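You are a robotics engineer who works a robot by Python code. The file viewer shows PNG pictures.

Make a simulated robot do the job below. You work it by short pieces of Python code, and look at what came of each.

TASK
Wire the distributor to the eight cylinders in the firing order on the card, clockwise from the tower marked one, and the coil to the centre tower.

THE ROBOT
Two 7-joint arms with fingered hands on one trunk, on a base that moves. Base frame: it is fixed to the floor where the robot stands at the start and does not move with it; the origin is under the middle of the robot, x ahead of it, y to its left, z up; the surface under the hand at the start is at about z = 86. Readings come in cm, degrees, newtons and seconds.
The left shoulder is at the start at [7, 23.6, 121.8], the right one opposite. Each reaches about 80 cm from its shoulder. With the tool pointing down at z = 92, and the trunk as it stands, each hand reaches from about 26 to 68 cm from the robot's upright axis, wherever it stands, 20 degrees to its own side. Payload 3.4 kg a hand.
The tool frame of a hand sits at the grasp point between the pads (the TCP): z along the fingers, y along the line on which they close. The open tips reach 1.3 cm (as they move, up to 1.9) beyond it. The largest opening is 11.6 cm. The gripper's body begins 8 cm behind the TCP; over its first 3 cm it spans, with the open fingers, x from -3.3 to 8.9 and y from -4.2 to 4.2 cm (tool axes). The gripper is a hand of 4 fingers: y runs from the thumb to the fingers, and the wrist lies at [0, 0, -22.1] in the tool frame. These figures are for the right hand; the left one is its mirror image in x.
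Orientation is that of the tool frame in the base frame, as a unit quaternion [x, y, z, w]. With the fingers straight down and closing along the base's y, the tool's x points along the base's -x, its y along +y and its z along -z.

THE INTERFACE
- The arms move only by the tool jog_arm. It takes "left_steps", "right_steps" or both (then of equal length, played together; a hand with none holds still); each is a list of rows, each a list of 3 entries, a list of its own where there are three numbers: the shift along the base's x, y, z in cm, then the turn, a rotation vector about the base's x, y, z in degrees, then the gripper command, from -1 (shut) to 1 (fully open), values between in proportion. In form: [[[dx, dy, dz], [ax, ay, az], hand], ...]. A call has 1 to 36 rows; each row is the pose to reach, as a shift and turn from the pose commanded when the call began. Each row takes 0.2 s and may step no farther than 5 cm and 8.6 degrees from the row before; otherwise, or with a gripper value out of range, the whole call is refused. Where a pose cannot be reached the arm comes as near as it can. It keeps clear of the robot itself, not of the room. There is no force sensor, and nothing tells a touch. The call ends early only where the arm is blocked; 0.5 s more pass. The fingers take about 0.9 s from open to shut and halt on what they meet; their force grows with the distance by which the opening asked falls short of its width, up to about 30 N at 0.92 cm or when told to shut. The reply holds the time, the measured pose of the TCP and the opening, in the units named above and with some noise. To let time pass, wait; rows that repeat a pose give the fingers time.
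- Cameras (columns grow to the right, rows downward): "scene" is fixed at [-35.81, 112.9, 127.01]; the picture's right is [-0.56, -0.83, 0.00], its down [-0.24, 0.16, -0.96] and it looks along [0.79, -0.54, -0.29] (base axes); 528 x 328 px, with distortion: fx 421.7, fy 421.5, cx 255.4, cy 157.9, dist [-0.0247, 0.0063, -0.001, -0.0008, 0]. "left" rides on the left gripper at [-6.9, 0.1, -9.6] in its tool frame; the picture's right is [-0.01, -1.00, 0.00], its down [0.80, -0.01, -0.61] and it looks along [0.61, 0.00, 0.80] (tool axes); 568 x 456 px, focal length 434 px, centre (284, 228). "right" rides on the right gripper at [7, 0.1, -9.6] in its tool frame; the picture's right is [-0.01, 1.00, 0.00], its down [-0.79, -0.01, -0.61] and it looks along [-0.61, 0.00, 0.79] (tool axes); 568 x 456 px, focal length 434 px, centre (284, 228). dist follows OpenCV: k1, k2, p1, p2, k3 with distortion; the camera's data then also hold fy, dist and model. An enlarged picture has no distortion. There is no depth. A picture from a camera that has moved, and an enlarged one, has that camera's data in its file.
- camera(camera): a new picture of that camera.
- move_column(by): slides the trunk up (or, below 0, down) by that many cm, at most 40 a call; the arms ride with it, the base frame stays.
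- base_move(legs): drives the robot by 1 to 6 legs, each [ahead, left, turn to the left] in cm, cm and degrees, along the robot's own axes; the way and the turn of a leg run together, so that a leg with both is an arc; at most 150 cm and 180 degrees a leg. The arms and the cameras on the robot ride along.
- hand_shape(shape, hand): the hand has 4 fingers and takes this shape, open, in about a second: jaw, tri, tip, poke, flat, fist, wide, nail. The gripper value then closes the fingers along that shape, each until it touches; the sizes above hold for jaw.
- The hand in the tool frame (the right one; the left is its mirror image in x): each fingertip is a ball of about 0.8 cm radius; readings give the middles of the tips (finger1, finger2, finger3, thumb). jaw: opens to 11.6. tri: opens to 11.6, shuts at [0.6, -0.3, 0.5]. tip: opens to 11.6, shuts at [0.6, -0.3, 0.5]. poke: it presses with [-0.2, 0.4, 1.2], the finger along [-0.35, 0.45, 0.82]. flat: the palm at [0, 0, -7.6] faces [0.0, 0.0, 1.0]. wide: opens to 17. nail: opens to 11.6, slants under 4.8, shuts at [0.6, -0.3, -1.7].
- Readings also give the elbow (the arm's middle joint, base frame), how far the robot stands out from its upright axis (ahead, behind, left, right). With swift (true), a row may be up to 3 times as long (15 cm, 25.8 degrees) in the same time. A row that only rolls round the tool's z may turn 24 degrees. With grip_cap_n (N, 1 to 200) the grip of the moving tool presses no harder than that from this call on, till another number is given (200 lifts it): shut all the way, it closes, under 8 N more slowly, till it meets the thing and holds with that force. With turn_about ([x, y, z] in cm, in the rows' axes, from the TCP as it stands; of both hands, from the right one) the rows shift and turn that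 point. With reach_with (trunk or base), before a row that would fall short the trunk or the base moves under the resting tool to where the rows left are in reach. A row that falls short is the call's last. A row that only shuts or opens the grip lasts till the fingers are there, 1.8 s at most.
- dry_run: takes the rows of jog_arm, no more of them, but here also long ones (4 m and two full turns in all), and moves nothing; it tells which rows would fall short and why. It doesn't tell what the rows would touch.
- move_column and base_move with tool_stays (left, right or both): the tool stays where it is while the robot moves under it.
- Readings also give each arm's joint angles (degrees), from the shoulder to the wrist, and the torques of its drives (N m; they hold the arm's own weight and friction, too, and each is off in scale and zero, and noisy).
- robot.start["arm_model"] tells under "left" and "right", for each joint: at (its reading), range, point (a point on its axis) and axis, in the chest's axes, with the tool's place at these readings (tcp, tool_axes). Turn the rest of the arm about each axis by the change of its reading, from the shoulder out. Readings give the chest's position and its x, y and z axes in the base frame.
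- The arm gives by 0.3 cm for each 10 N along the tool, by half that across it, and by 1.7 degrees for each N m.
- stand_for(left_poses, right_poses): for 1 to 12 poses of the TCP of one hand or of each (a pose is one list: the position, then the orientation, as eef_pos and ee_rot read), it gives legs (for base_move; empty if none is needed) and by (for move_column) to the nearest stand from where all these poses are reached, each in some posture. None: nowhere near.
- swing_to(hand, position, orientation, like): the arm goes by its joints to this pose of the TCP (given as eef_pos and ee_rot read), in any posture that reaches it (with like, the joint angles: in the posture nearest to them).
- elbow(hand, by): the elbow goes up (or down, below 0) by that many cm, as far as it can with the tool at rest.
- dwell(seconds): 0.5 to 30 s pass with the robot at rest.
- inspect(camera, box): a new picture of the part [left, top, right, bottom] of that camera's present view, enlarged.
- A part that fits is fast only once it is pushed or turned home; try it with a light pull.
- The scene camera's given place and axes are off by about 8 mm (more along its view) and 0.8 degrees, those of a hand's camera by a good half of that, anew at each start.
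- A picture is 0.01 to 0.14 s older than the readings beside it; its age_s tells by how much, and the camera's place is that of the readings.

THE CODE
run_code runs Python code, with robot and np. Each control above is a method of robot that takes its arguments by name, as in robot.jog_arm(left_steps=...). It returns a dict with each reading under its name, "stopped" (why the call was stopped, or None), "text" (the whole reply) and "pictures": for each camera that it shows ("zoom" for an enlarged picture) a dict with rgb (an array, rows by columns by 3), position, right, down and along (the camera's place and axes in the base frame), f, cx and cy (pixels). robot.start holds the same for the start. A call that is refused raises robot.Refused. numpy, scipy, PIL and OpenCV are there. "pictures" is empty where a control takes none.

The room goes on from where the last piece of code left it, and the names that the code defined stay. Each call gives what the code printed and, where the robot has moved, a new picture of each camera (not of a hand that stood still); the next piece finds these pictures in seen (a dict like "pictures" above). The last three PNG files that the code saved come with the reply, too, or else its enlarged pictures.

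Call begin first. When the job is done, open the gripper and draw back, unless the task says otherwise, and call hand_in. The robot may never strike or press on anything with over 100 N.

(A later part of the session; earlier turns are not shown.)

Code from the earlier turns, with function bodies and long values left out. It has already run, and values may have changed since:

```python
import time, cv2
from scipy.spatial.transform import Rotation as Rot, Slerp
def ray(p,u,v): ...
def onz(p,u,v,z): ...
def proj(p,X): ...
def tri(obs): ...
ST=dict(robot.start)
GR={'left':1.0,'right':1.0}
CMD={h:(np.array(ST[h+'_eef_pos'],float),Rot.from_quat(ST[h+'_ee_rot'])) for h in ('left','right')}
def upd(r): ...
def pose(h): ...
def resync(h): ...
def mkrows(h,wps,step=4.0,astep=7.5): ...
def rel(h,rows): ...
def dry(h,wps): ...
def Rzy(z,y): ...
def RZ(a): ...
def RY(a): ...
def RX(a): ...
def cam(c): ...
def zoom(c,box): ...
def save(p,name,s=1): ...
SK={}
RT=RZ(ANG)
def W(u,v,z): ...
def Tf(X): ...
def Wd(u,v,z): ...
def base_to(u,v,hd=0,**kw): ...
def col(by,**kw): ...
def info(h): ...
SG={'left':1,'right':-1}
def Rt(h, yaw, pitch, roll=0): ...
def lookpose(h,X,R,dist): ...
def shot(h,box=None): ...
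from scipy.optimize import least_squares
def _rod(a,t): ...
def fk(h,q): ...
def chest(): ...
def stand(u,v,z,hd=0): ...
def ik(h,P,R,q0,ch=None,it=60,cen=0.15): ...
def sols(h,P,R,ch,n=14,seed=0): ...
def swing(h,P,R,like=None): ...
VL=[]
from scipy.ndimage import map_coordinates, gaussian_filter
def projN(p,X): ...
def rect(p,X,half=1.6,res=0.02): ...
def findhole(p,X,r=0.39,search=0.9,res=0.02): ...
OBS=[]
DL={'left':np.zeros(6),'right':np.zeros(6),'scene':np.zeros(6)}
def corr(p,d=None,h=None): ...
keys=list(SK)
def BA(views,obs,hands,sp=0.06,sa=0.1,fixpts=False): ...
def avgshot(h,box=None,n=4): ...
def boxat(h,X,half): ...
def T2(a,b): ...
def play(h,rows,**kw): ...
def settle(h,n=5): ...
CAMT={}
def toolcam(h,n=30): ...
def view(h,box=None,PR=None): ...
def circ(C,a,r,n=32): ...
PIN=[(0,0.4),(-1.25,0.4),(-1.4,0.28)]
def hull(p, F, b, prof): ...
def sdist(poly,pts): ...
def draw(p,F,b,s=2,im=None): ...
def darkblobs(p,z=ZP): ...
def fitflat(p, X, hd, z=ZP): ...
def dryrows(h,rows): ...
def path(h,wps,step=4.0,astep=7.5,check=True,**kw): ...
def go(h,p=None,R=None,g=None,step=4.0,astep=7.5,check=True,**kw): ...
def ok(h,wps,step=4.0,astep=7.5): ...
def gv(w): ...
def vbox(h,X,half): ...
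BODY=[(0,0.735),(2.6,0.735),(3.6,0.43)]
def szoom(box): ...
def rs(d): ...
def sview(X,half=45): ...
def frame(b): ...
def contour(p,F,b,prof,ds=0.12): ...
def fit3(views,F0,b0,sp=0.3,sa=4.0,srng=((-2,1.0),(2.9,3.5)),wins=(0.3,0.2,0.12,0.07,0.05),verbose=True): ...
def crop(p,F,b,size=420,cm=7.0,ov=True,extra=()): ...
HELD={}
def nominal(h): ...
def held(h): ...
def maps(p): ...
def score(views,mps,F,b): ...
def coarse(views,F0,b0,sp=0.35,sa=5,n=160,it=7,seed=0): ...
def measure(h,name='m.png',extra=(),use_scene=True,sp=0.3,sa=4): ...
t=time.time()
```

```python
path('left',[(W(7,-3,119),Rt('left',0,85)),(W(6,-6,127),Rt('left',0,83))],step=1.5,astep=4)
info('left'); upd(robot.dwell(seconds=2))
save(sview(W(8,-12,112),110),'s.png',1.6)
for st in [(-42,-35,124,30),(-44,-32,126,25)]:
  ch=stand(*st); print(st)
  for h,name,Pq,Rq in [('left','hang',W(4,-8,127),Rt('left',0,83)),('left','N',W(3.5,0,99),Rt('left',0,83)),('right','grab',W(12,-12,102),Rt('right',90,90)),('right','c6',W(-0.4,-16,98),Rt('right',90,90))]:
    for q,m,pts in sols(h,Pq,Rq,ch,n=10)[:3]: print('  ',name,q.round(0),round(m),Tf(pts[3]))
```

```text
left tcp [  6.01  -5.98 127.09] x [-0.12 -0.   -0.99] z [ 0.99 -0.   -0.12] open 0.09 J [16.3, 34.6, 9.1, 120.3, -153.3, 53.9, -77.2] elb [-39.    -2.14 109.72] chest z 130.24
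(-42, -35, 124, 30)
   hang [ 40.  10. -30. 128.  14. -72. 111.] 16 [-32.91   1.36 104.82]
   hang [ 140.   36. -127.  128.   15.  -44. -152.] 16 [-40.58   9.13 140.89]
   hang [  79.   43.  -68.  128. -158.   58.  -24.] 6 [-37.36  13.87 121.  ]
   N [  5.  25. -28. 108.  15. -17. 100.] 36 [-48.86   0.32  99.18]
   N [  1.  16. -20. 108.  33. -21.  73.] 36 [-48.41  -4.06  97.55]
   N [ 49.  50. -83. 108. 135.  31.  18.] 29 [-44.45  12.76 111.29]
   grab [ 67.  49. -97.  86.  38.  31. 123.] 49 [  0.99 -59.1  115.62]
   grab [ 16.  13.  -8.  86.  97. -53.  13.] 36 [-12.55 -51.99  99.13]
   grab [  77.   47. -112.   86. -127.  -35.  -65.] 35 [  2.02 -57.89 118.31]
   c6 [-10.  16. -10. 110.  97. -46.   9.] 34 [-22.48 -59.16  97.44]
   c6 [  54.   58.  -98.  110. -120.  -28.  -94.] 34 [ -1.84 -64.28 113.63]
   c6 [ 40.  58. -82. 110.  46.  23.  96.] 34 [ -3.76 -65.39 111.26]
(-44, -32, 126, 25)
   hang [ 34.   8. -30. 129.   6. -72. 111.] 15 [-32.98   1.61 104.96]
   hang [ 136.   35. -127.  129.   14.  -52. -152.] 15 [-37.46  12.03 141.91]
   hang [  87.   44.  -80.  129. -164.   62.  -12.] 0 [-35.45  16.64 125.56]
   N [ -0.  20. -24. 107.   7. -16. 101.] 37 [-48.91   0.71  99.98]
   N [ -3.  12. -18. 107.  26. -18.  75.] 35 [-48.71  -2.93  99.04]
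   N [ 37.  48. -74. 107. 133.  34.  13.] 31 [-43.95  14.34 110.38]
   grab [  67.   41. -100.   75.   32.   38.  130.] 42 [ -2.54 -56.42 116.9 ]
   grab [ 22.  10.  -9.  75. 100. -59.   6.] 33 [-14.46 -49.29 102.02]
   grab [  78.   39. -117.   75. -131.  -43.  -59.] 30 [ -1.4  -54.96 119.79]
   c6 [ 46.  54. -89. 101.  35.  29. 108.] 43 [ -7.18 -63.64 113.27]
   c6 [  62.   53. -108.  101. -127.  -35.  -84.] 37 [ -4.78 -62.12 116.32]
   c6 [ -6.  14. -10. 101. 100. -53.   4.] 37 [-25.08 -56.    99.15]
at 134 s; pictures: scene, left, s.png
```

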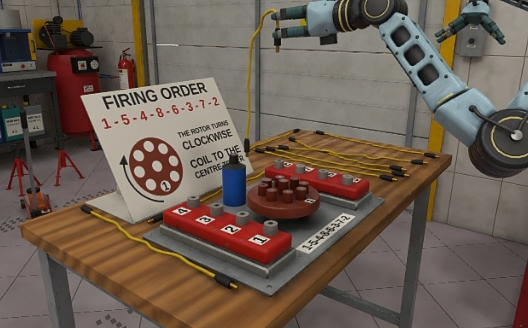

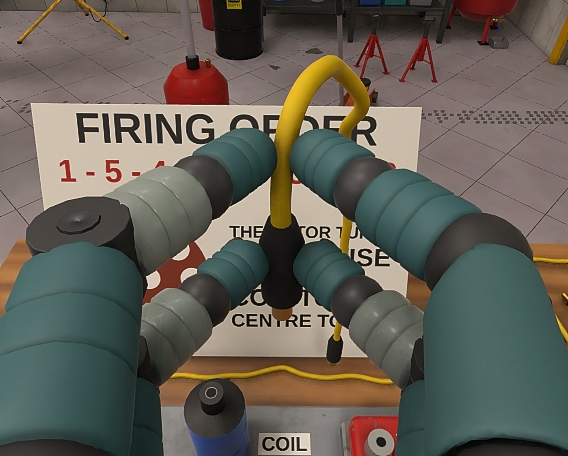

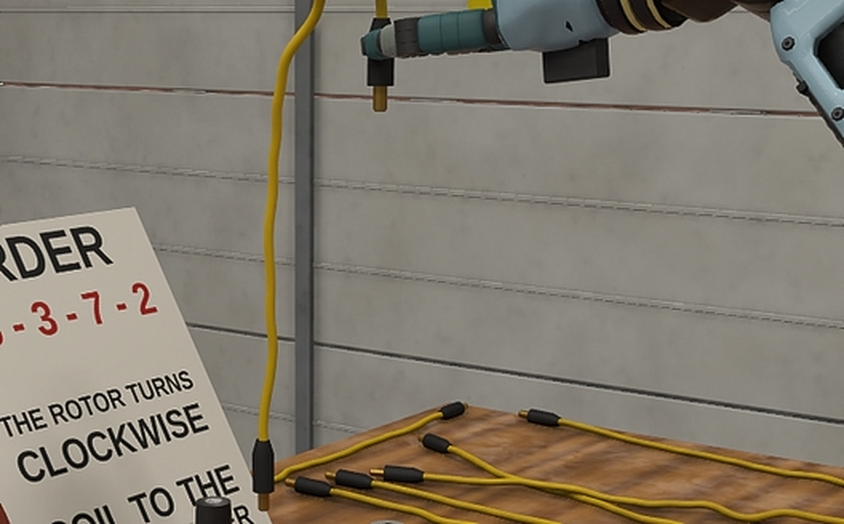

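```python
keep=CMD['left']
base_to(-44,-32,25,tool_stays='left')
print(Tf(keep[0]),Tf(CMD['left'][0])); info('left'); info('right')
```

```text
base [-50.93 -38.54] 24.4
[  6.  -6. 127.] [  6.07  -5.96 126.88]
left tcp [  6.07  -5.96 126.88] x [-0.13  0.   -0.99] z [ 0.99 -0.01 -0.13] open 0.08 J [37.6, 11.9, -23.8, 107.1, -162.6, 52.7, -78.4] elb [-39.2   -1.86 110.41] chest z 130.2
right tcp [  2.31 -58.3  122.02] x [-0.36  0.79  0.5 ] z [-0.21  0.45 -0.87] open 16.83 J [49.8, 84.1, -26.8, 91.8, 118.0, -107.7, 15.8] elb [-19.16 -79.44 129.43] chest z 130.2
at 142 s; pictures: scene, right
```

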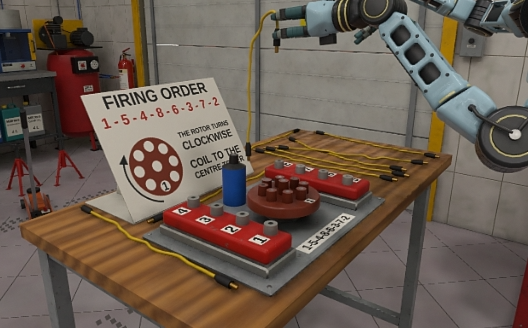

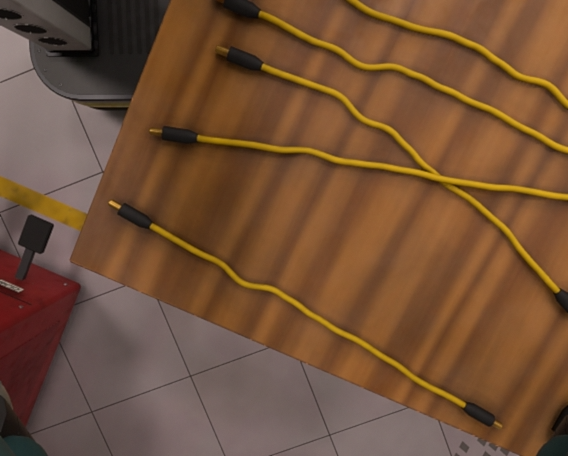

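```python
def jpath(h,q0,q1,n=8):
    c,A=chest(); out=[]
    for t in np.linspace(0,1,n+1):
        p,Rm,pts,_=fk(h,np.array(q0)*(1-t)+np.array(q1)*t); out.append(np.r_[Tf(A@p+c),RT.inv().apply(A@Rm[:,2]),RT.inv().apply(A@Rm[:,0])])
    return np.array(out)
q0=ST['left_joint angles']
for q,m,pts in sols('left',W(6,-6,127),Rt('left',0,83),chest()): 
    print(q.round(0),m); print(jpath('left',q0,q))
```

```text
[ 37.  12. -24. 107.  17. -52. 102.] 34.72417298717784
[[  5.87  -6.29 127.14   0.99  -0.01  -0.13  -0.13   0.    -0.99]
 [  4.99 -12.68 131.7    0.95  -0.3    0.08  -0.12  -0.61  -0.78]
 [  2.57 -15.36 137.43   0.84  -0.42   0.34  -0.37  -0.91  -0.19]
 [  0.28 -14.   142.51   0.74  -0.36   0.57  -0.64  -0.63   0.44]
 [ -0.53  -9.76 145.17   0.7   -0.17   0.69  -0.69   0.08   0.72]
 [  0.58  -4.85 144.37   0.75   0.05   0.66  -0.46   0.76   0.46]
 [  3.02  -1.68 140.19   0.86   0.2    0.47  -0.13   0.98  -0.17]
 [  5.38  -1.95 133.79   0.97   0.18   0.18   0.03   0.63  -0.77]
 [  5.99  -6.   127.     0.99   0.    -0.12  -0.12   0.    -0.99]]
[ 122.   35. -130.  107.   -2.  -36. -147.] 17.49639187117765
[[  5.87  -6.29 127.14   0.99  -0.01  -0.13  -0.13   0.    -0.99]
 [  4.84 -20.36 132.82   0.92  -0.4    0.01   0.06   0.11  -0.99]
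 [  0.81 -30.72 134.87   0.73  -0.68   0.05   0.18   0.12  -0.98]
 [ -2.94 -36.58 134.62   0.57  -0.82   0.06   0.21   0.07  -0.97]
 [ -4.3  -38.35 133.34   0.51  -0.86   0.06   0.16   0.03  -0.99]
 [ -2.63 -36.37 131.63   0.58  -0.82   0.05   0.09   0.    -1.  ]
 [  1.2  -30.38 129.76   0.74  -0.67   0.01   0.01  -0.01  -1.  ]
 [  5.03 -20.04 128.09   0.92  -0.4   -0.05  -0.06  -0.    -1.  ]
 [  5.99  -6.   127.     0.99   0.    -0.12  -0.12   0.    -0.99]]
[  46.   26.  -37.  107. -162.   48.  -60.] 1.6746479066511029
[[  5.87  -6.29 127.14   0.99  -0.01  -0.13  -0.13   0.    -0.99]
 [  5.92  -6.41 127.29   0.99  -0.01  -0.12  -0.12   0.    -0.99]
 [  5.96  -6.5  127.38   0.99  -0.01  -0.12  -0.12   0.01  -0.99]
 [  5.99  -6.54 127.43   0.99  -0.01  -0.12  -0.12   0.01  -0.99]
 [  6.01  -6.53 127.43   0.99  -0.01  -0.12  -0.12   0.01  -0.99]
 [  6.02  -6.48 127.38   0.99  -0.01  -0.12  -0.12   0.01  -0.99]
 [  6.02  -6.37 127.29   0.99  -0.    -0.12  -0.12   0.    -0.99]
 [  6.02  -6.22 127.16   0.99  -0.    -0.12  -0.12   0.    -0.99]
 [  5.99  -6.   127.     0.99   0.    -0.12  -0.12   0.    -0.99]]
at 142 s; pictures: none, as the robot has not moved
```

```python
Xh,e=tri([(corr(dict(seen['scene'],hand='scene')),248,147),(view('left'),335,350)]); print(Tf(Xh),e)
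for yaw in (0,-15,-30):
  for pp in [(0,-12,127),(0,-6,127),(-3,-10,129)]:
    print(yaw,pp,ok('left',[(W(*pp),Rt('left',yaw,83))],step=2,astep=4)[1][:110])
for q,m,pts in sols('right',W(6,-21,103),Rt('right',90,90),chest()): print(q.round(0),round(m),Tf(pts[3]))
for q,m,pts in sols('right',W(-0.4,-16,98),Rt('right',90,90),chest()): print(q.round(0),round(m),Tf(pts[3]))
```

```text
[ 19.47 -11.32  97.09] [0.019525447849844738, 0.019525447849824153]
0 (0, -12, 127) left hand would fall short: row 2, 3, 4, 5 (row 2: joint 5 at its end (1 is at the shoulder); short by 1.4 cm 
0 (0, -6, 127) every row is in reach
0 (-3, -10, 129) left hand would fall short: row 4, 5, 6 (row 4: joint 5 at its end (1 is at the shoulder); short by 0.9 cm and
-15 (0, -12, 127) every row is in reach
-15 (0, -6, 127) every row is in reach
-15 (-3, -10, 129) every row is in reach
-30 (0, -12, 127) every row is in reach
-30 (0, -6, 127) every row is in reach
-30 (-3, -10, 129) every row is in reach
[ 63.  41. -98.  69.  28.  44. 131.] 41 [-10.13 -63.18 119.36]
[ 21.  10.  -5.  69. 101. -64.  -0.] 33 [-21.54 -55.86 106.02]
[  74.   38. -118.   69. -133.  -49.  -58.] 29 [ -8.69 -61.55 122.36]
[ 53.  33. -94.  70.  30.  38. 120.] 52 [-11.85 -60.55 115.22]
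[  65.   31. -114.   70. -127.  -44.  -71.] 33 [ -9.85 -58.7  118.43]
[ 15.   5. -13.  70. 103. -56.  -8.] 28 [-25.12 -54.77 104.46]
at 144 s; pictures: scene
```

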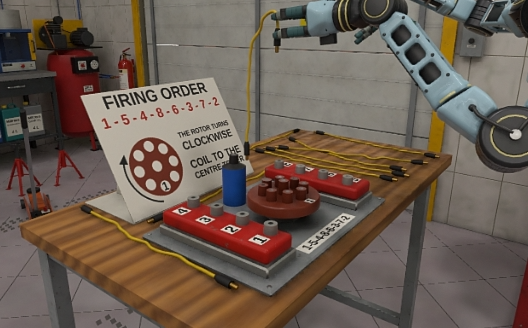

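```python
def best_sol(h,P,R,like):
    q,e,m,pts=ik(h,P,R,like,it=50,cen=0.1); return q,e,m,pts
R=Rt('right',90,70); Pp=lookpose('right',W(0,-8,94),R,32); print(Tf(Pp))
q,e,m,pts=best_sol('right',Pp,R,[21,25,-10,75,101,-70,0]); print(q,e,m); print(jpath('right',ST['right_joint angles'],q)[:,:3])
swing('right',Pp,R,like=q); info('right')
VR=[]
for yaw,pitch,X,dist in [(90,70,(0,-8,94),32),(90,88,(0,-8,94),30),(60,80,(2,-8,94),30),(40,65,(2,-10,94),28),(100,55,(0,-14,94),26),(75,40,(0,-15,94),24)]:
    R=Rt('right',yaw,pitch); Pp=lookpose('right',W(*X),R,dist); o,t=ok('right',[(Pp,R)]); print(yaw,pitch,Tf(Pp),t[:120])
    if o:
        go('right',Pp,R); p,_=shot('right'); p['meas']=pose('right'); VR.append(p)
info('right')
save(np.hstack([p['rgb'] for p in VR[:3]]),'cal.png')
```

```text
[ -0.1  -18.48 111.18]
[ 25.79  26.85 -24.79 102.87  77.87 -55.33  50.08] 1.0716881204094941e-14 41.13260806181215
[[  2.07 -58.49 121.97]
 [  3.84 -53.61 118.6 ]
 [  4.87 -48.46 115.56]
 [  5.2  -43.13 113.  ]
 [  4.9  -37.75 111.06]
 [  4.08 -32.45 109.85]
 [  2.87 -27.36 109.45]
 [  1.41 -22.66 109.9 ]
 [ -0.1  -18.49 111.18]]
right tcp [ -0.06 -18.44 111.11] x [0.   0.35 0.94] z [ 0.    0.94 -0.35] open 16.87 J [33.1, 38.2, -37.5, 103.9, 86.4, -44.2, 53.0] elb [-15.45 -65.02 112.38] chest z 130.01
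90 70 [ -0.1  -18.48 111.18] every row is in reach
90 88 [ -0.1  -21.74 105.82] every row is in reach
60 80 [ -4.07 -18.31 107.62] every row is in reach
40 65 [ -3.51 -14.49 108.47] every row is in reach
100 55 [  0.58 -17.85 107.58] every row is in reach
75 40 [ -0.14 -15.13 106.13] every row is in reach
right tcp [ -0.19 -15.04 106.31] x [0.2  0.74 0.64] z [ 0.17  0.62 -0.76] open 16.87 J [37.2, 13.6, -35.1, 98.7, 40.2, -80.0, 83.2] elb [-16.16 -53.77 110.04] chest z 130.21
at 155 s; pictures: scene, right, cal.png
```

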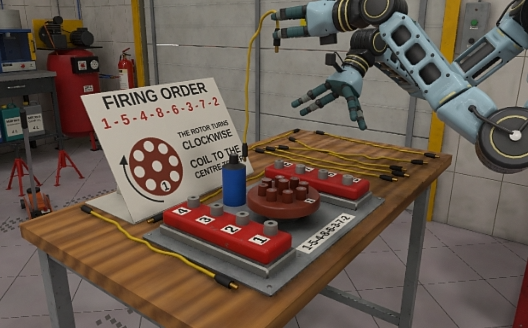

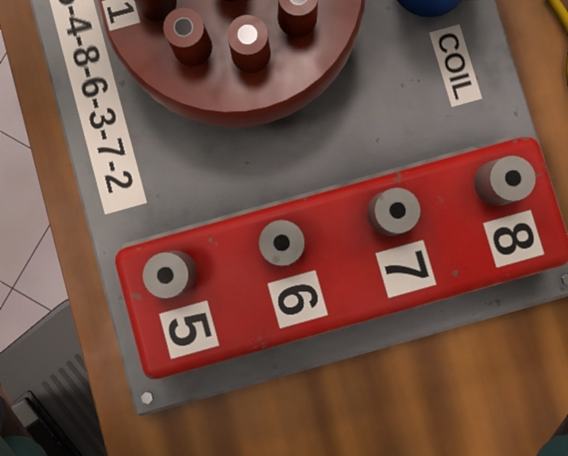

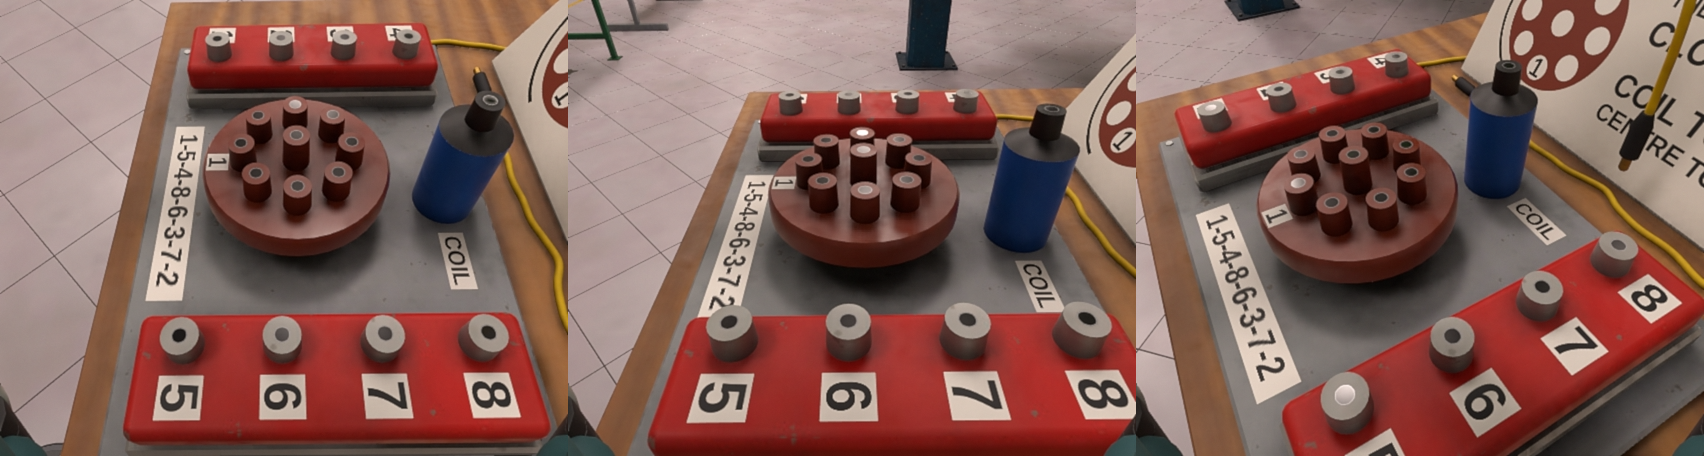

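```python
def fitcam(views,h,search):
    obs=[]
    for vi,p in enumerate(views):
        q=corr(p)
        for k in SK:
            if np.linalg.norm(SK[k]-q['position'])>40: continue
            f=findhole(q,SK[k],search=search)
            if f is not None and f[1]>28: obs.append((h,vi,k,f[0]))
    s=least_squares(lambda d:np.r_[np.concatenate([proj(corr(views[vi],d),SK[k])-uv for _,vi,k,uv in obs]),d],DL[h],loss='cauchy',f_scale=1.5)
    DL[h]=s.x; print(len(obs),s.x,np.percentile(np.abs(s.fun),[50,80,95])); return obs
fitcam(VR,'right',0.9); OBR=fitcam(VR,'right',0.4)
OL=[o for o in OBS if np.linalg.norm(proj(corr(VL[o[1]]),SK[o[2]])-o[3])<4]
allobs=OL+[(h,vi+len(VL),k,uv) for h,vi,k,uv in OBR]
d,P,dv,s=BA(VL+VR,allobs,['left','right'],sp=0.09)
print(d); print(dv[len(VL):]); print(np.percentile(np.abs(s.fun[:2*len(allobs)])*0.3,[50,90,99,100]))
for k,X in zip(keys,P): print(k,Tf(X),X-SK[k])
print(np.mean([p['meas'][1].inv().apply(p['position']-p['meas'][0]) for p in VR],0))
```

```text
62 [ 0.09 -0.4   1.26 -0.43 -0.41 -0.18] [0.66 2.12 9.25]
60 [ 0.15 -0.5   1.25 -0.6  -0.51 -0.18] [0.55 1.51 2.24]
[[ 0.22 -0.33 -0.51  0.21 -0.26 -0.11]
 [-0.05 -0.12  1.12  0.04 -0.1  -0.09]]
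[[-0.06  0.    0.04 -0.03 -0.01 -0.  ]
 [ 0.05  0.01 -0.03 -0.01  0.01 -0.  ]
 [-0.08  0.03 -0.03 -0.03 -0.    0.03]
 [ 0.01 -0.01  0.02  0.01 -0.02  0.  ]
 [ 0.07 -0.01  0.    0.09  0.   -0.01]
 [ 0.01 -0.02  0.02 -0.03  0.02 -0.02]]
[0.08 0.25 0.83 1.28]
C [ 0.66 -0.04 95.69] [-0.01 -0.02  0.05]
N [ 5.07 -0.02 94.88] [ 0.01 -0.01  0.07]
NE [ 3.79 -3.14 94.88] [ 0.01 -0.04  0.04]
E [ 0.68 -4.44 94.88] [-0.01 -0.05  0.05]
SE [-2.44 -3.16 94.89] [-0.03 -0.04  0.05]
S [-3.74 -0.05 94.9 ] [-0.04 -0.02  0.03]
SW [-2.47  3.07 94.9 ] [-0.02  0.    0.05]
W [ 0.65  4.38 94.9 ] [-0.01  0.01  0.04]
NW [ 3.77  3.09 94.89] [0.01 0.01 0.08]
coil [14.5   0.01 98.88] [ 0.08 -0.01  0.09]
c8 [ 12.34 -15.33  93.87] [ 0.1  -0.14  0.03]
c7 [  5.94 -15.36  93.86] [ 0.04 -0.14  0.02]
c6 [ -0.49 -15.37  93.87] [-0.   -0.18 -0.02]
c5 [ -6.9  -15.41  93.89] [-0.06 -0.11  0.07]
c1 [-7.03 15.27 93.79] [-0.06  0.09  0.02]
c2 [-0.64 15.26 93.95] [-0.02  0.09  0.04]
c3 [ 5.88 15.31 93.79] [0.03 0.09 0.04]
c4 [12.28 15.36 93.83] [0.07 0.08 0.05]
[ 6.92  0.14 -9.71]
at 155 s; pictures: none, as the robot has not moved
```

```python
CAMT['right']=(np.array([6.96,0.12,-9.63]),Rot.from_quat([(p['meas'][1].inv()*Rot.from_matrix(np.column_stack([p['right'],p['down'],p['along']]))).as_quat() for p in VR]).mean())
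def fuse(views,h):
    c,Rc=CAMT[h]; out=[]
    Pp=[p['position']-p['meas'][1].apply(c) for p in views]
    off=np.mean([(a+p['meas'][0])/2-p['cmd'][0] for a,p in zip(Pp,views)],0)
    offR=np.mean([(p['meas'][1]*p['cmd'][1].inv()).as_rotvec() for p in views],0); print(h,off,np.degrees(offR))
    for a,p in zip(Pp,views):
        Pf=0.4*(p['cmd'][0]+off)+0.3*a+0.3*p['meas'][0]
        Rp=Rot.from_matrix(np.column_stack([p['right'],p['down'],p['along']]))*Rc.inv()
        Rf=Rot.from_quat([Rp.as_quat(),p['meas'][1].as_quat(),(Rot.from_rotvec(offR)*p['cmd'][1]).as_quat()]).mean()
        q=dict(p); q['position']=Pf+Rf.apply(c); q['right'],q['down'],q['along']=(Rf*Rc).as_matrix().T; out.append(q)
    return out
FV=fuse(VL,'left')+fuse(VR,'right')
def layout(y):
    u0,v0,an,r,zt,zc,uc,zk,vb,u1,du,zb=y; D={}
    for i,k in enumerate(['N','NW','W','SW','S','SE','E','NE']): D[k]=(r*np.cos(i*np.pi/4),r*np.sin(i*np.pi/4),zt)
    D['C']=(0,0,zc); D['coil']=(uc,0,zk)
    for i in range(4): D[f'c{i+1}']=(u1+i*du,vb,zb); D[f'c{i+5}']=(u1+i*du,-vb,zb)
    return {k:W(*(RZ(an).apply(X)+[u0,v0,0])) for k,X in D.items()}
def res(x):
    D=layout(x[12:24]); dv=x[24:].reshape(-1,6); out=[]
    for i,p in enumerate(FV):
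        j=0 if p['hand']=='left' else 1; q=corr(p,x[6*j:6*j+6]+dv[i]); ob=[o for o in allobs if o[1]==i]
        out.append(((projN(q,np.array([D[o[2]] for o in ob]))-np.array([o[3] for o in ob]))/0.25).ravel())
    return np.concatenate(out+[(dv/np.array([0.05]*3+[0.07]*3)).ravel(),x[:12]/0.6])
x0=np.r_[d.ravel(),[0.67,0,0.3,4.4,94.87,95.67,13.8,98.85,15.3,-7.6,6.4,93.85],np.zeros(6*len(FV))]
s=least_squares(res,x0,loss='soft_l1',f_scale=2); print(s.x[:12].reshape(2,6)); print([round(float(a),3) for a in s.x[12:24]]); print(np.percentile(np.abs(s.fun[:2*len(allobs)])*0.25,[50,90,99])); print(s.x[24:].reshape(-1,6).std(0))
DL['left']=s.x[:6].copy(); DL['right']=s.x[6:12].copy(); SK.update(layout(s.x[12:24]))
s=least_squares(rs,DL['scene'],loss='soft_l1'); DL['scene']=s.x; print(s.x); print(s.fun[:-6].reshape(-1,2).round(1).T)
```

```text
left [ 0.2  -0.08  0.02] [-0.03 -0.01  0.12]
right [-0.02  0.    0.07] [-0.02  0.01 -0.13]
[[ 0.21 -0.26 -0.53  0.22 -0.27 -0.1 ]
 [-0.15 -0.12  1.08 -0.01 -0.   -0.11]]
[0.606, -0.021, 0.2, 4.409, 94.909, 95.711, 13.831, 98.918, 15.333, -7.627, 6.421, 93.895]
[0.09 0.29 0.95]
[0.02 0.03 0.03 0.05 0.03 0.04]
[ 0.14 -0.31  0.83 -0.41  0.36  0.19]
[[ 0.3 -0.3  0.1 -0.2 -0.6  0.8 -0.4 -0.3  0.2  0.1  0.1  0.4 -0.8  0.3  0.2 -0.1  0.   0.4 -0.3 -0. ]
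 [-0.5 -0.4  0.3 -0.3 -0.3  0.2  0.5 -0.3  0.7 -0.4 -0.1 -0.1  0.   0.3 -0.4  0.2  0.3  0.2  0.1  0.2]]
at 155 s; pictures: none, as the robot has not moved
```

```python
go('right',W(2,-33,105),Rt('right',90,90))
upd(robot.hand_shape(shape='jaw',hand='right')); GR['right']=1
go('right',g=gv(4.0)); info('right')
path('left',[(W(4,-6,130),Rt('left',-15,83)),(W(-3,-10,131),Rt('left',-25,83))],step=1.0,astep=2.5); info('left')
upd(robot.dwell(seconds=3))
```

```text
right tcp [  1.88 -33.03 105.06] x [0. 0. 1.] z [0.01 1.   0.  ] open 3.98 J [1.5, 23.7, 3.5, 91.8, 111.9, -67.7, 4.7] elb [-26.87 -65.69 105.54] chest z 130.22
left tcp [ -3.09  -9.99 131.11] x [-0.11  0.05 -0.99] z [ 0.9  -0.42 -0.12] open 0.08 J [36.7, 27.9, -17.1, 120.0, -119.5, 55.9, -94.1] elb [-43.99   3.97 111.86] chest z 130.23
at 167 s; pictures: scene, right, left
```

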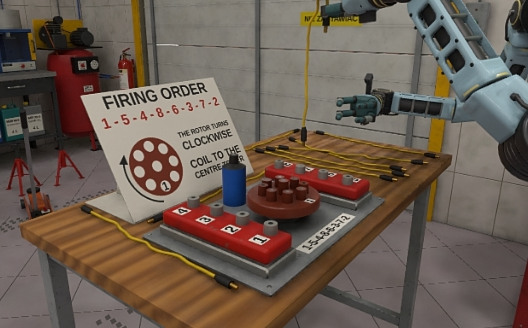

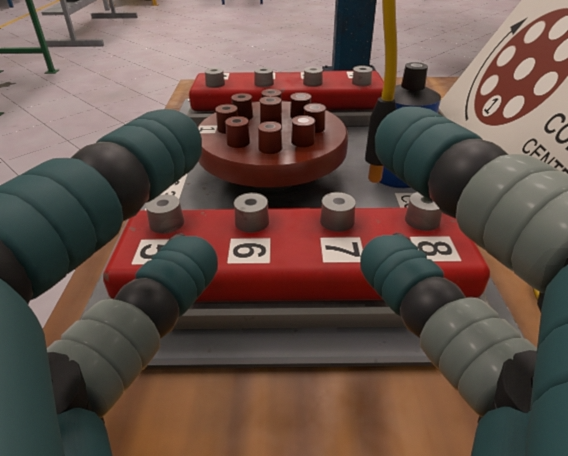

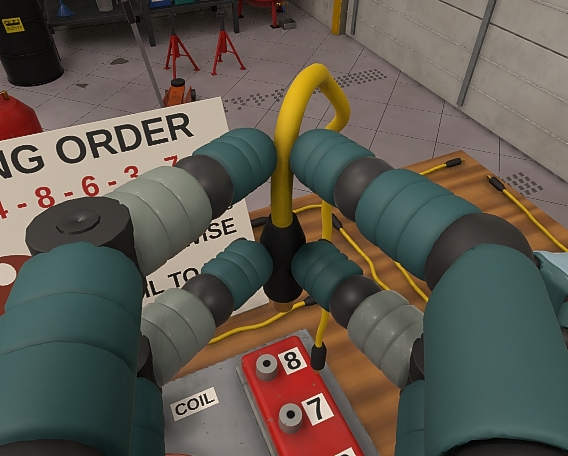

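```python
sc=corr(dict(seen['scene'],hand='scene'))
Xh,e=tri([(sc,304,135),(view('left'),318,357),(view('right'),381,135)]); print(Tf(Xh),e)
def grabpose(h,F,b,yaw,zin=0.5,s=2.05):
    z=Wd(np.cos(np.radians(yaw)),np.sin(np.radians(yaw)),0); z=z-b*(z@b); z/=np.linalg.norm(z); x=-b*SG[h]
    R=Rot.from_matrix(np.column_stack([x,np.cross(z,x),z])); return F+b*(s+1.9)-z*zin,R,z
def hang(h,F,b,name='m.png',sp=0.4,sa=5,others=True):
    vs=[vbox(h,F+1.2*b,100),sview(F+1.2*b,44)]
    F,b,sc=coarse(vs,F,b,sp,sa); F,b=fit3(vs,F,b,srng=((-2,3.5),),wins=(0.1,0.07,0.05))
    print('hang score',round(sc,1),Tf(F),RT.inv().apply(b))
    save(np.hstack([crop(v,F,b) for v in vs]+[crop(v,F,b,ov=False) for v in vs]),name); return F,b
Fh,bh=Xh-np.array([0,0,1.7]),np.array([0,0,1.])
Pg,Rg,zg=grabpose('right',Fh,bh,90)
go('right',Pg-zg*4,Rg,step=2); upd(robot.dwell(seconds=1))
Fh,bh=hang('right',Fh,bh)
a=vbox('left',held('left')[0],120); save(a,'l.png')
```

```text
[  7.3  -18.85 100.67] [0.10227571216107088, 0.08406425280546523, 0.07946904589756626]
fit n [130, 142] med cm 0.007
hang score 5.7 [  7.63 -18.9   99.24] [ 0.01 -0.    1.  ]
at 172 s; pictures: scene, right, m.png, l.png
```

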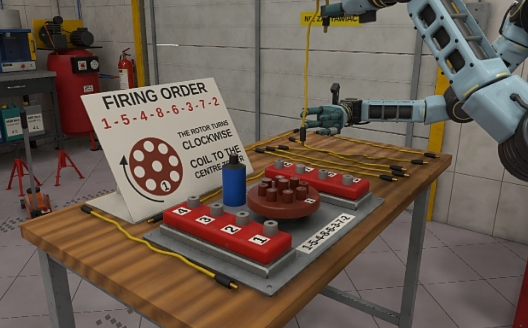

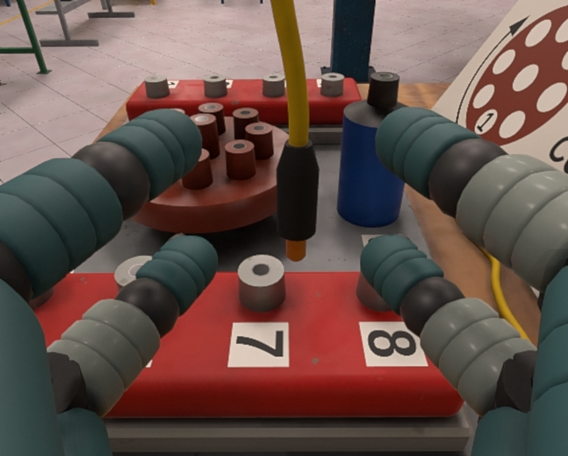

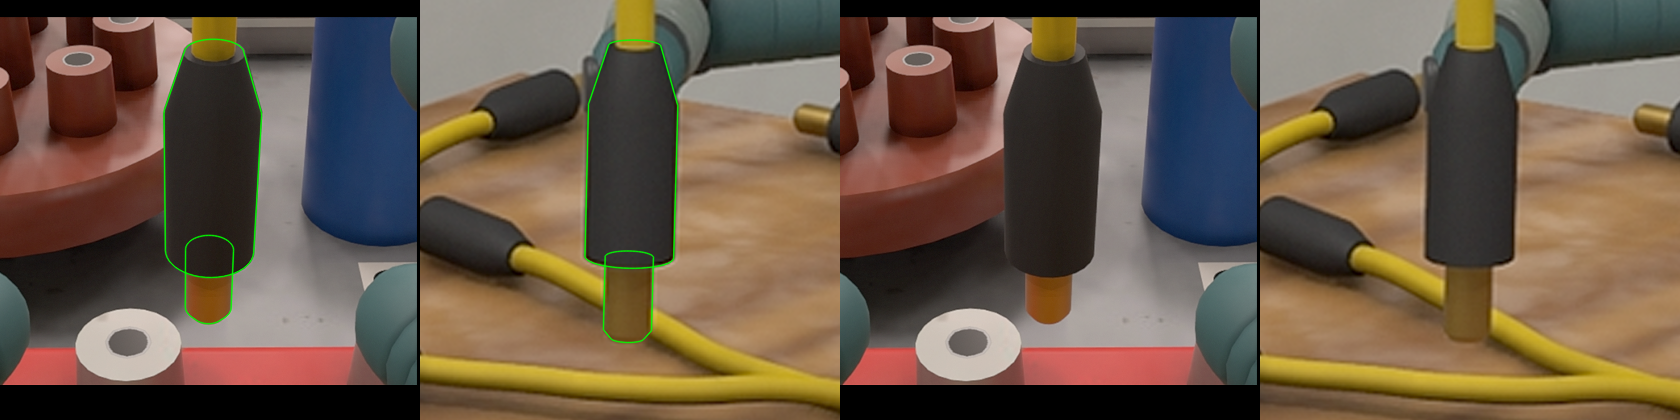

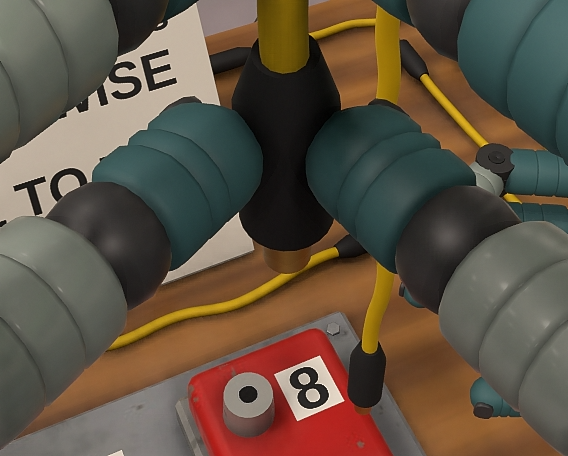

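```python
Fs=[Fh];bs=[bh]
for i in range(3):
    upd(robot.dwell(seconds=0.5)); F_,b_=hang('right',Fh,bh,sp=0.25,sa=2); Fs.append(F_); bs.append(b_)
Fh=np.mean(Fs,0); bh=np.mean(bs,0); bh/=np.linalg.norm(bh)
Pg,Rg,zg=grabpose('right',Fh,bh,90,zin=0.4)
go('right',Pg-zg*2,Rg,g=gv(3.0),step=2); go('right',Pg,Rg,step=1.5)
go('right',g=-1,grip_cap_n=25); info('right'); print(ST['right_fingertips'])
HELD['right']=(np.array([-3.95,0,0.4]),np.array([1.,0,0])); vs=measure('right')
```

```text
fit n [130, 143] med cm 0.009
hang score 5.8 [  7.67 -18.8   99.23] [ 0.01 -0.    1.  ]
fit n [130, 142] med cm 0.011
hang score 5.7 [  7.64 -18.79  99.24] [0.01 0.01 1.  ]
fit n [130, 142] med cm 0.011
hang score 5.7 [  7.63 -18.8   99.24] [0.01 0.01 1.  ]
right tcp [  7.67 -19.11 103.09] x [0.01 0.   1.  ] z [-0.  1. -0.] open 0.32 J [26.8, 10.3, -8.8, 62.1, 104.1, -62.9, -2.1] elb [-19.64 -54.64 107.44] chest z 130.19
[[1.95, 0.83, 0.59], [-1.89, 0.95, 0.39], [-1.88, -1.42, 0.39], [1.89, -1.04, 0.61]]
fit n [93, 109] med cm 0.009
right score 5.6 in hand F [-3.93 -0.22  0.16] b [0.997, 0.003, 0.081] tip [  7.41 -19.18  97.87]
at 177 s; pictures: scene, right, m.png
```

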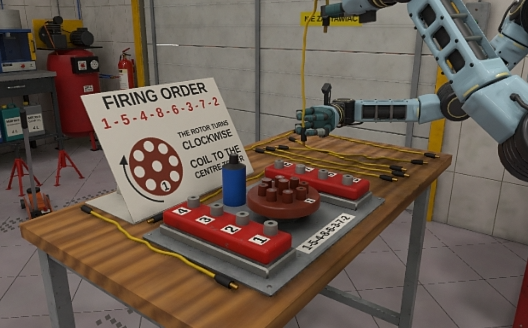

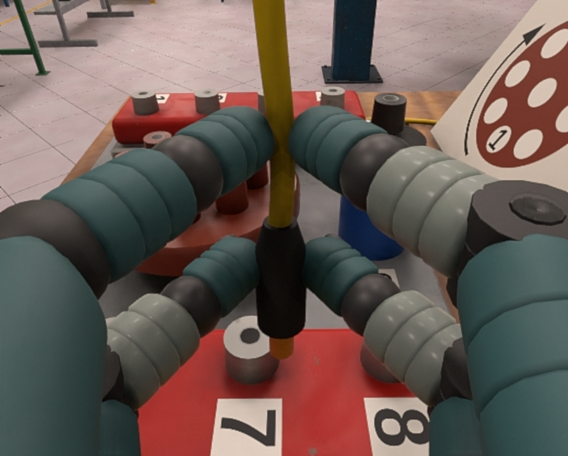

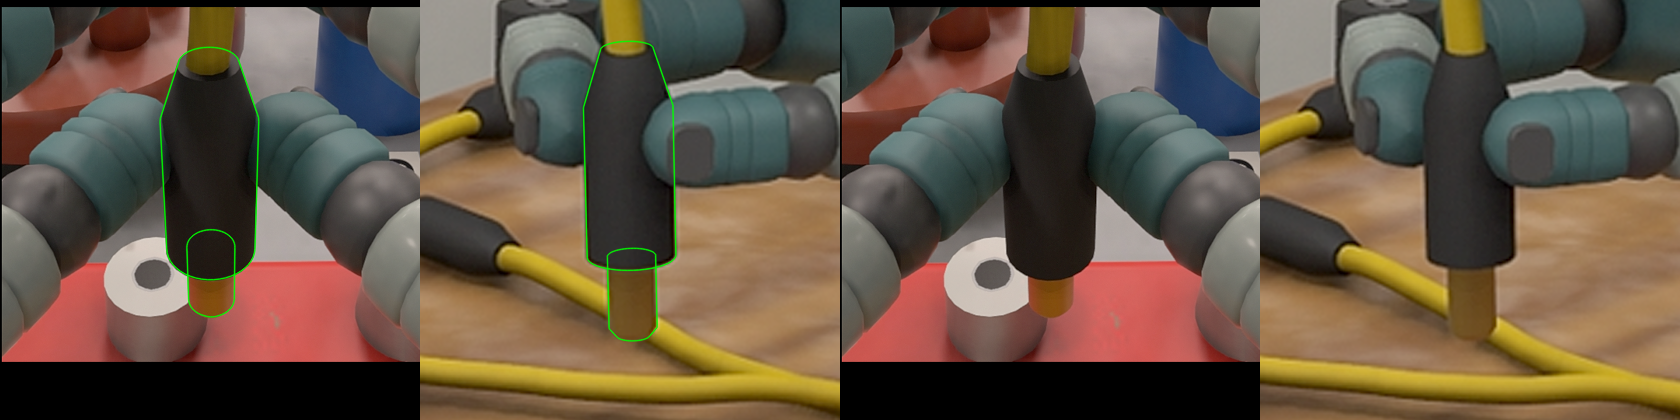

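```python
go('left',g=-1,grip_cap_n=12)
path('left',[(W(-2,-4,118),Rt('left',-10,80)),(W(1,0,107),Rt('left',0,78))],step=2,astep=3); info('left'); print(ST['left_fingertips'])
HELD['left']=(np.array([4.1,-0.08,1.75]),np.array([-0.98,0.02,-0.2])); vs=measure('left')
```

```text
left tcp [  0.92  -0.23 107.12] x [-0.21  0.   -0.98] z [ 0.98  0.   -0.21] open 0.0 J [12.0, 20.1, -17.8, 103.0, -151.5, 29.3, -95.0] elb [-50.74  -2.68 105.21] chest z 130.18
[[-1.93, 0.97, 0.58], [1.87, 0.72, 0.33], [1.86, -0.65, 0.37], [-1.86, -0.9, 0.46]]
fit n [23, 110] med cm 0.01
left score 3.6 in hand F [3.29 0.22 1.61] b [-0.979, 0.003, -0.203] tip [  1.88   0.22 102.04]
at 181 s; pictures: scene, left, m.png
```

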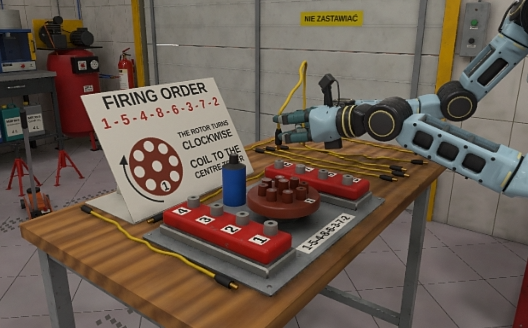

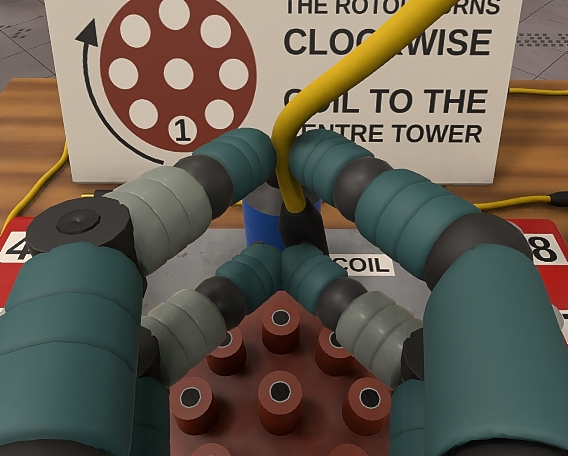

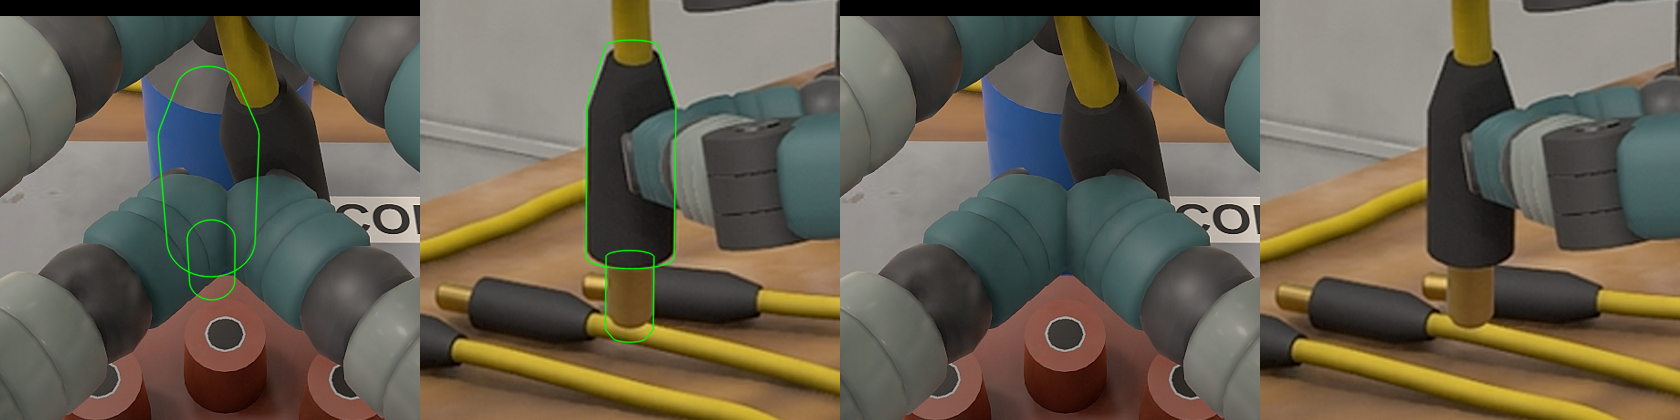

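```python
print(ok('right',[(W(4,-15,131),Rt('right',90,90))],step=2))
path('right',[(W(4,-15,131),Rt('right',90,90))],step=2); info('right')
save(sview(W(3,-5,115),130),'s.png',1.5)
```

```text
(True, 'every row is in reach')
right tcp [  3.95 -14.94 131.03] x [0. 0. 1.] z [-0.  1. -0.] open 0.32 J [44.1, 17.0, -17.9, 95.0, 85.8, -55.2, 53.2] elb [-13.32 -54.8  113.27] chest z 130.22
at 185 s; pictures: scene, right, s.png
```

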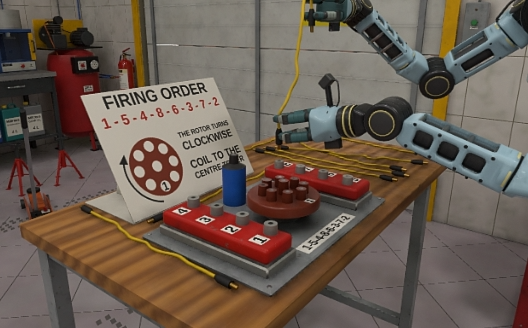

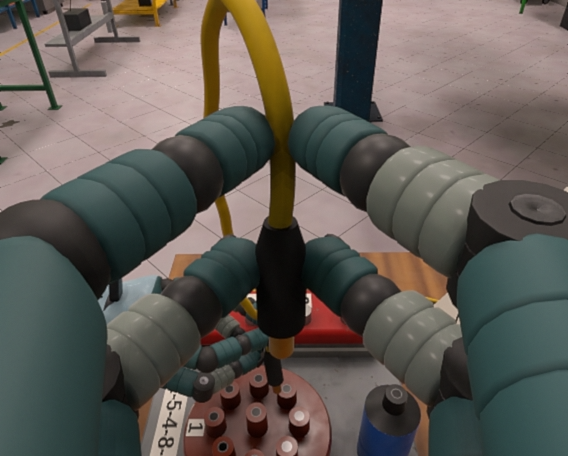

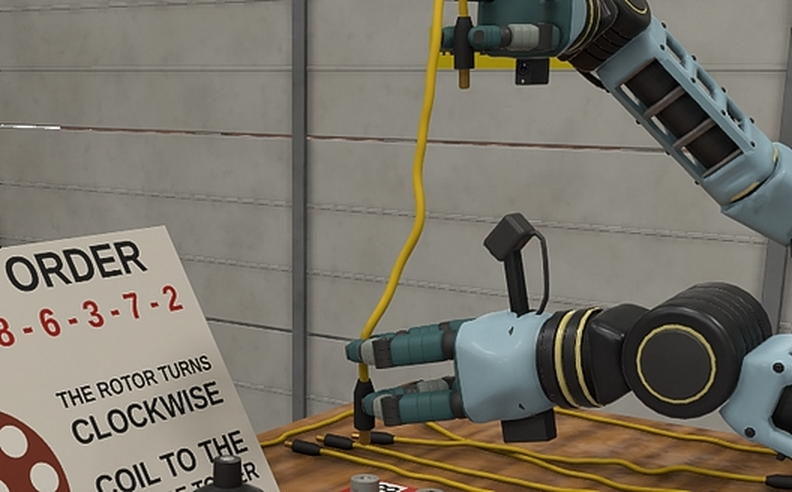

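```python
go('left',W(-2,-1,105),Rt('left',0,82),step=1.5)
go('left',g=gv(4.0))
go('left',W(-9,-1,105),Rt('left',0,85),step=2); info('left')
q0=ST['left_joint angles']
for q,m,pts in sols('left',W(-9,-1,107),Rt('left',0,85),chest()): 
    J=jpath('left',q0,q); print(q.round(0),round(m),J[:,:3].min(0),J[:,:3].max(0))
for q,m,pts in sols('left',W(4,0,99),Rt('left',0,85),chest()): print(q.round(0),round(m),Tf(pts[3]))
```

```text
left tcp [ -9.16  -0.93 105.22] x [-0.09 -0.   -1.  ] z [ 1.   -0.   -0.09] open 4.02 J [-12.3, 26.9, -10.9, 117.5, -142.9, 13.6, -103.7] elb [-61.73  -4.13 105.27] chest z 130.23
[-13.  21.  -6. 119.  46. -20.  64.] 25 [ -9.54  -2.02 105.37] [ -9.     3.53 111.88]
[ -13.   19.   -5.  119. -132.   22. -120.] 25 [ -9.13  -1.34 105.37] [ -8.98  -1.   107.  ]
[ 31.  66. -67. 120. 125.  31.  24.] 24 [-11.88 -18.19 105.37] [ -8.34  -1.   117.55]
[  57.   68.  -97.  120.  -56.  -39. -146.] 24 [ -9.13 -16.51 105.37] [ -6.28  -1.   114.94]
[ 21.  24. -37.  77.  74.   3.  49.] 47 [-47.88  -0.42 107.24]
[  21.   23.  -35.   77. -115.   -2. -124.] 46 [-47.92  -0.82 107.  ]
[ 19.  22. -33.  77.   6.   1. 112.] 45 [-47.97  -1.56 106.58]
[  51.   38.  -87.   77.  -71.  -29. -130.] 42 [-43.77   6.87 115.8 ]
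[ 15.  13. -19.  77.  90.  -9.  16.] 36 [-47.77  -5.5  104.95]
[  15.   14.  -21.   77.  -89.    8. -164.] 8 [-47.83  -5.05 105.09]
at 188 s; pictures: scene, right, left
```

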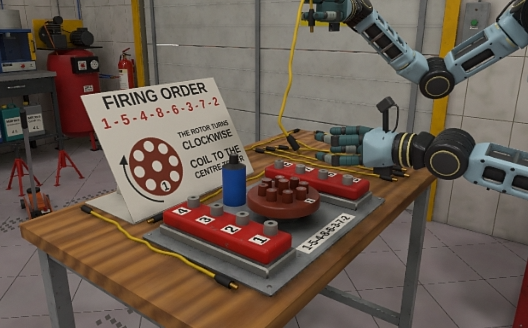

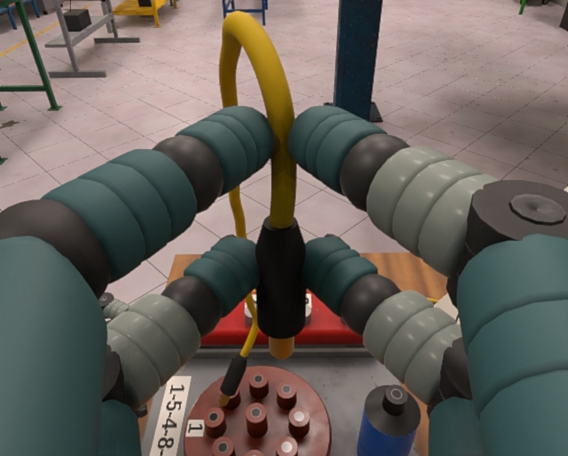

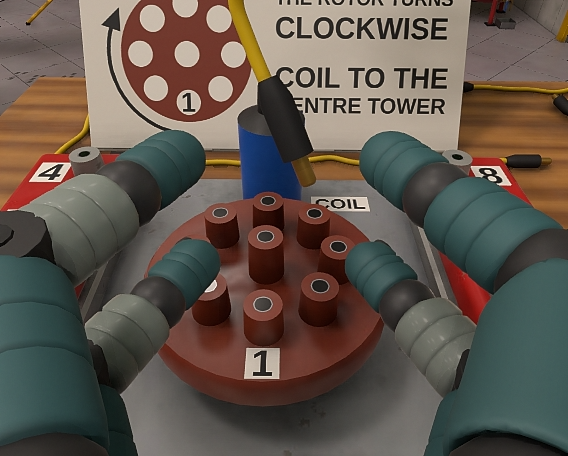

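```python
swing('left',W(-10,-1,108),Rt('left',0,80),like=[-13,21,-6,119,46,-20,64]); info('left')
go('left',W(-9,-1,106),Rt('left',0,80))
upd(robot.dwell(seconds=1))
vl=view('left'); vs_=sview(W(0,0,104),60); vr=view('right')
save(np.hstack([vl['rgb'],cv2.copyMakeBorder(vs_['rgb'],0,456-vs_['rgb'].shape[0],0,0,0),vr['rgb']]),'h.png')
```

```text
left tcp [-10.01  -1.07 108.02] x [-0.18  0.   -0.98] z [ 0.98 -0.   -0.18] open 4.02 J [-12.9, 22.8, -4.9, 125.7, 35.7, -29.2, 76.9] elb [-60.99  -5.67 104.74] chest z 130.23
at 196 s; pictures: scene, left, h.png
```

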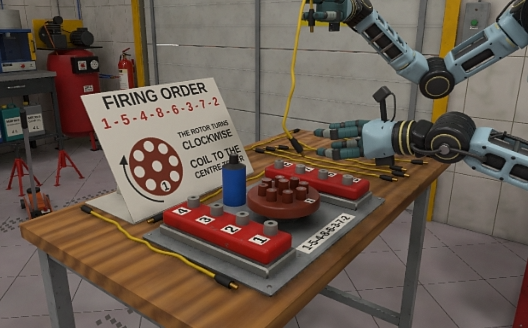

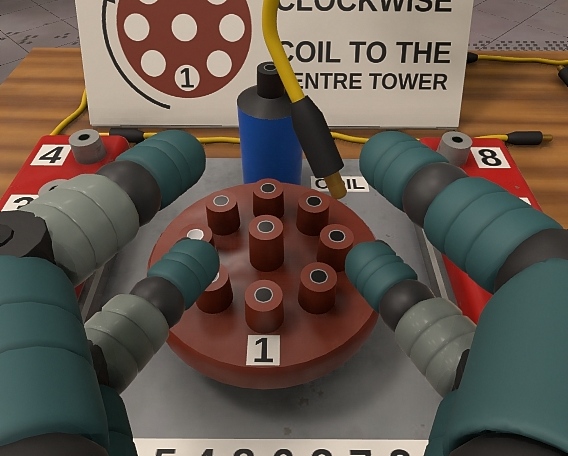

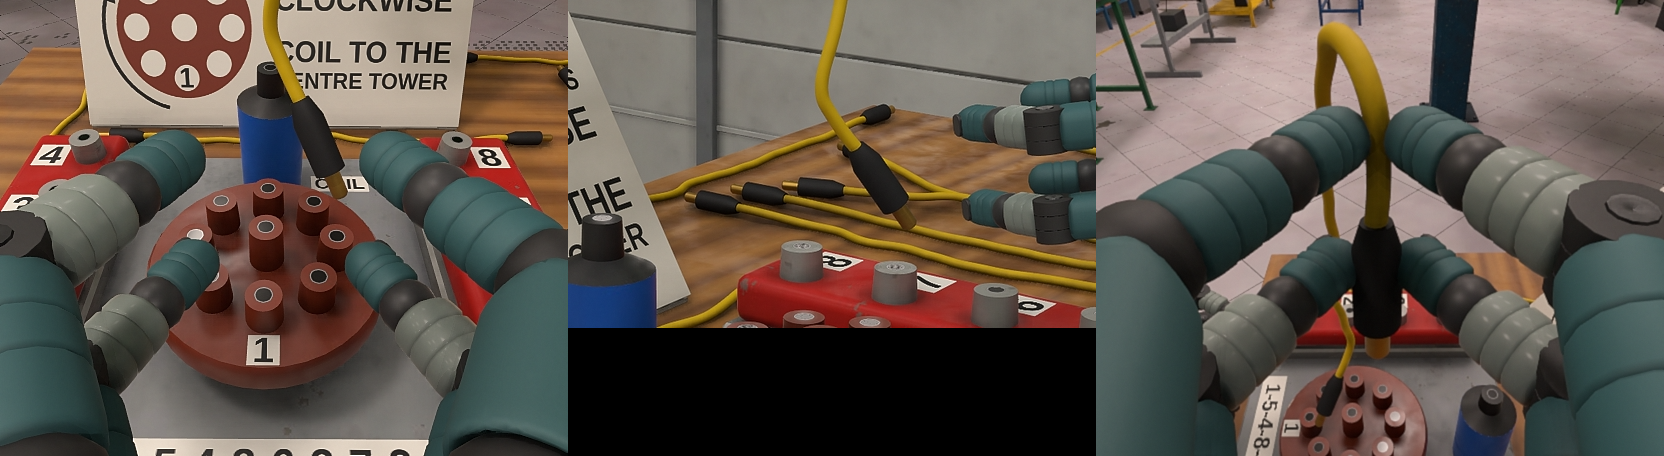

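```python
def fromends(obsT,obsR):
    T,e1=tri(obsT); Rr,e2=tri(obsR); b=Rr-T; L=np.linalg.norm(b); b/=L; print('len',round(L,2),np.round(e1+e2,2)); return (T+Rr)/2-1.1*b,b
Fh,bh=fromends([(vl,339,194),(vs_,341,226)],[(vl,301,102),(vs_,294,150)])
Fh,bh=hang('left',Fh,bh,sp=0.15,sa=3)
Pg,Rg,zg=grabpose('left',Fh,bh,0,zin=0.5); print(Tf(Pg),RT.inv().apply(zg))
print(ok('left',[(Pg-zg*3.5,Rg),(Pg,Rg)],step=2))
```

```text
len 4.73 [0.06 0.06 0.1  0.1 ]
fit n [140, 138] med cm 0.009
hang score 7.3 [ -1.11  -3.37 101.66] [0.38 0.42 0.82]
[ -0.08  -1.61 105.07] [ 0.93 -0.17 -0.34]
(True, 'every row is in reach')
at 198 s; pictures: scene, m.png
```

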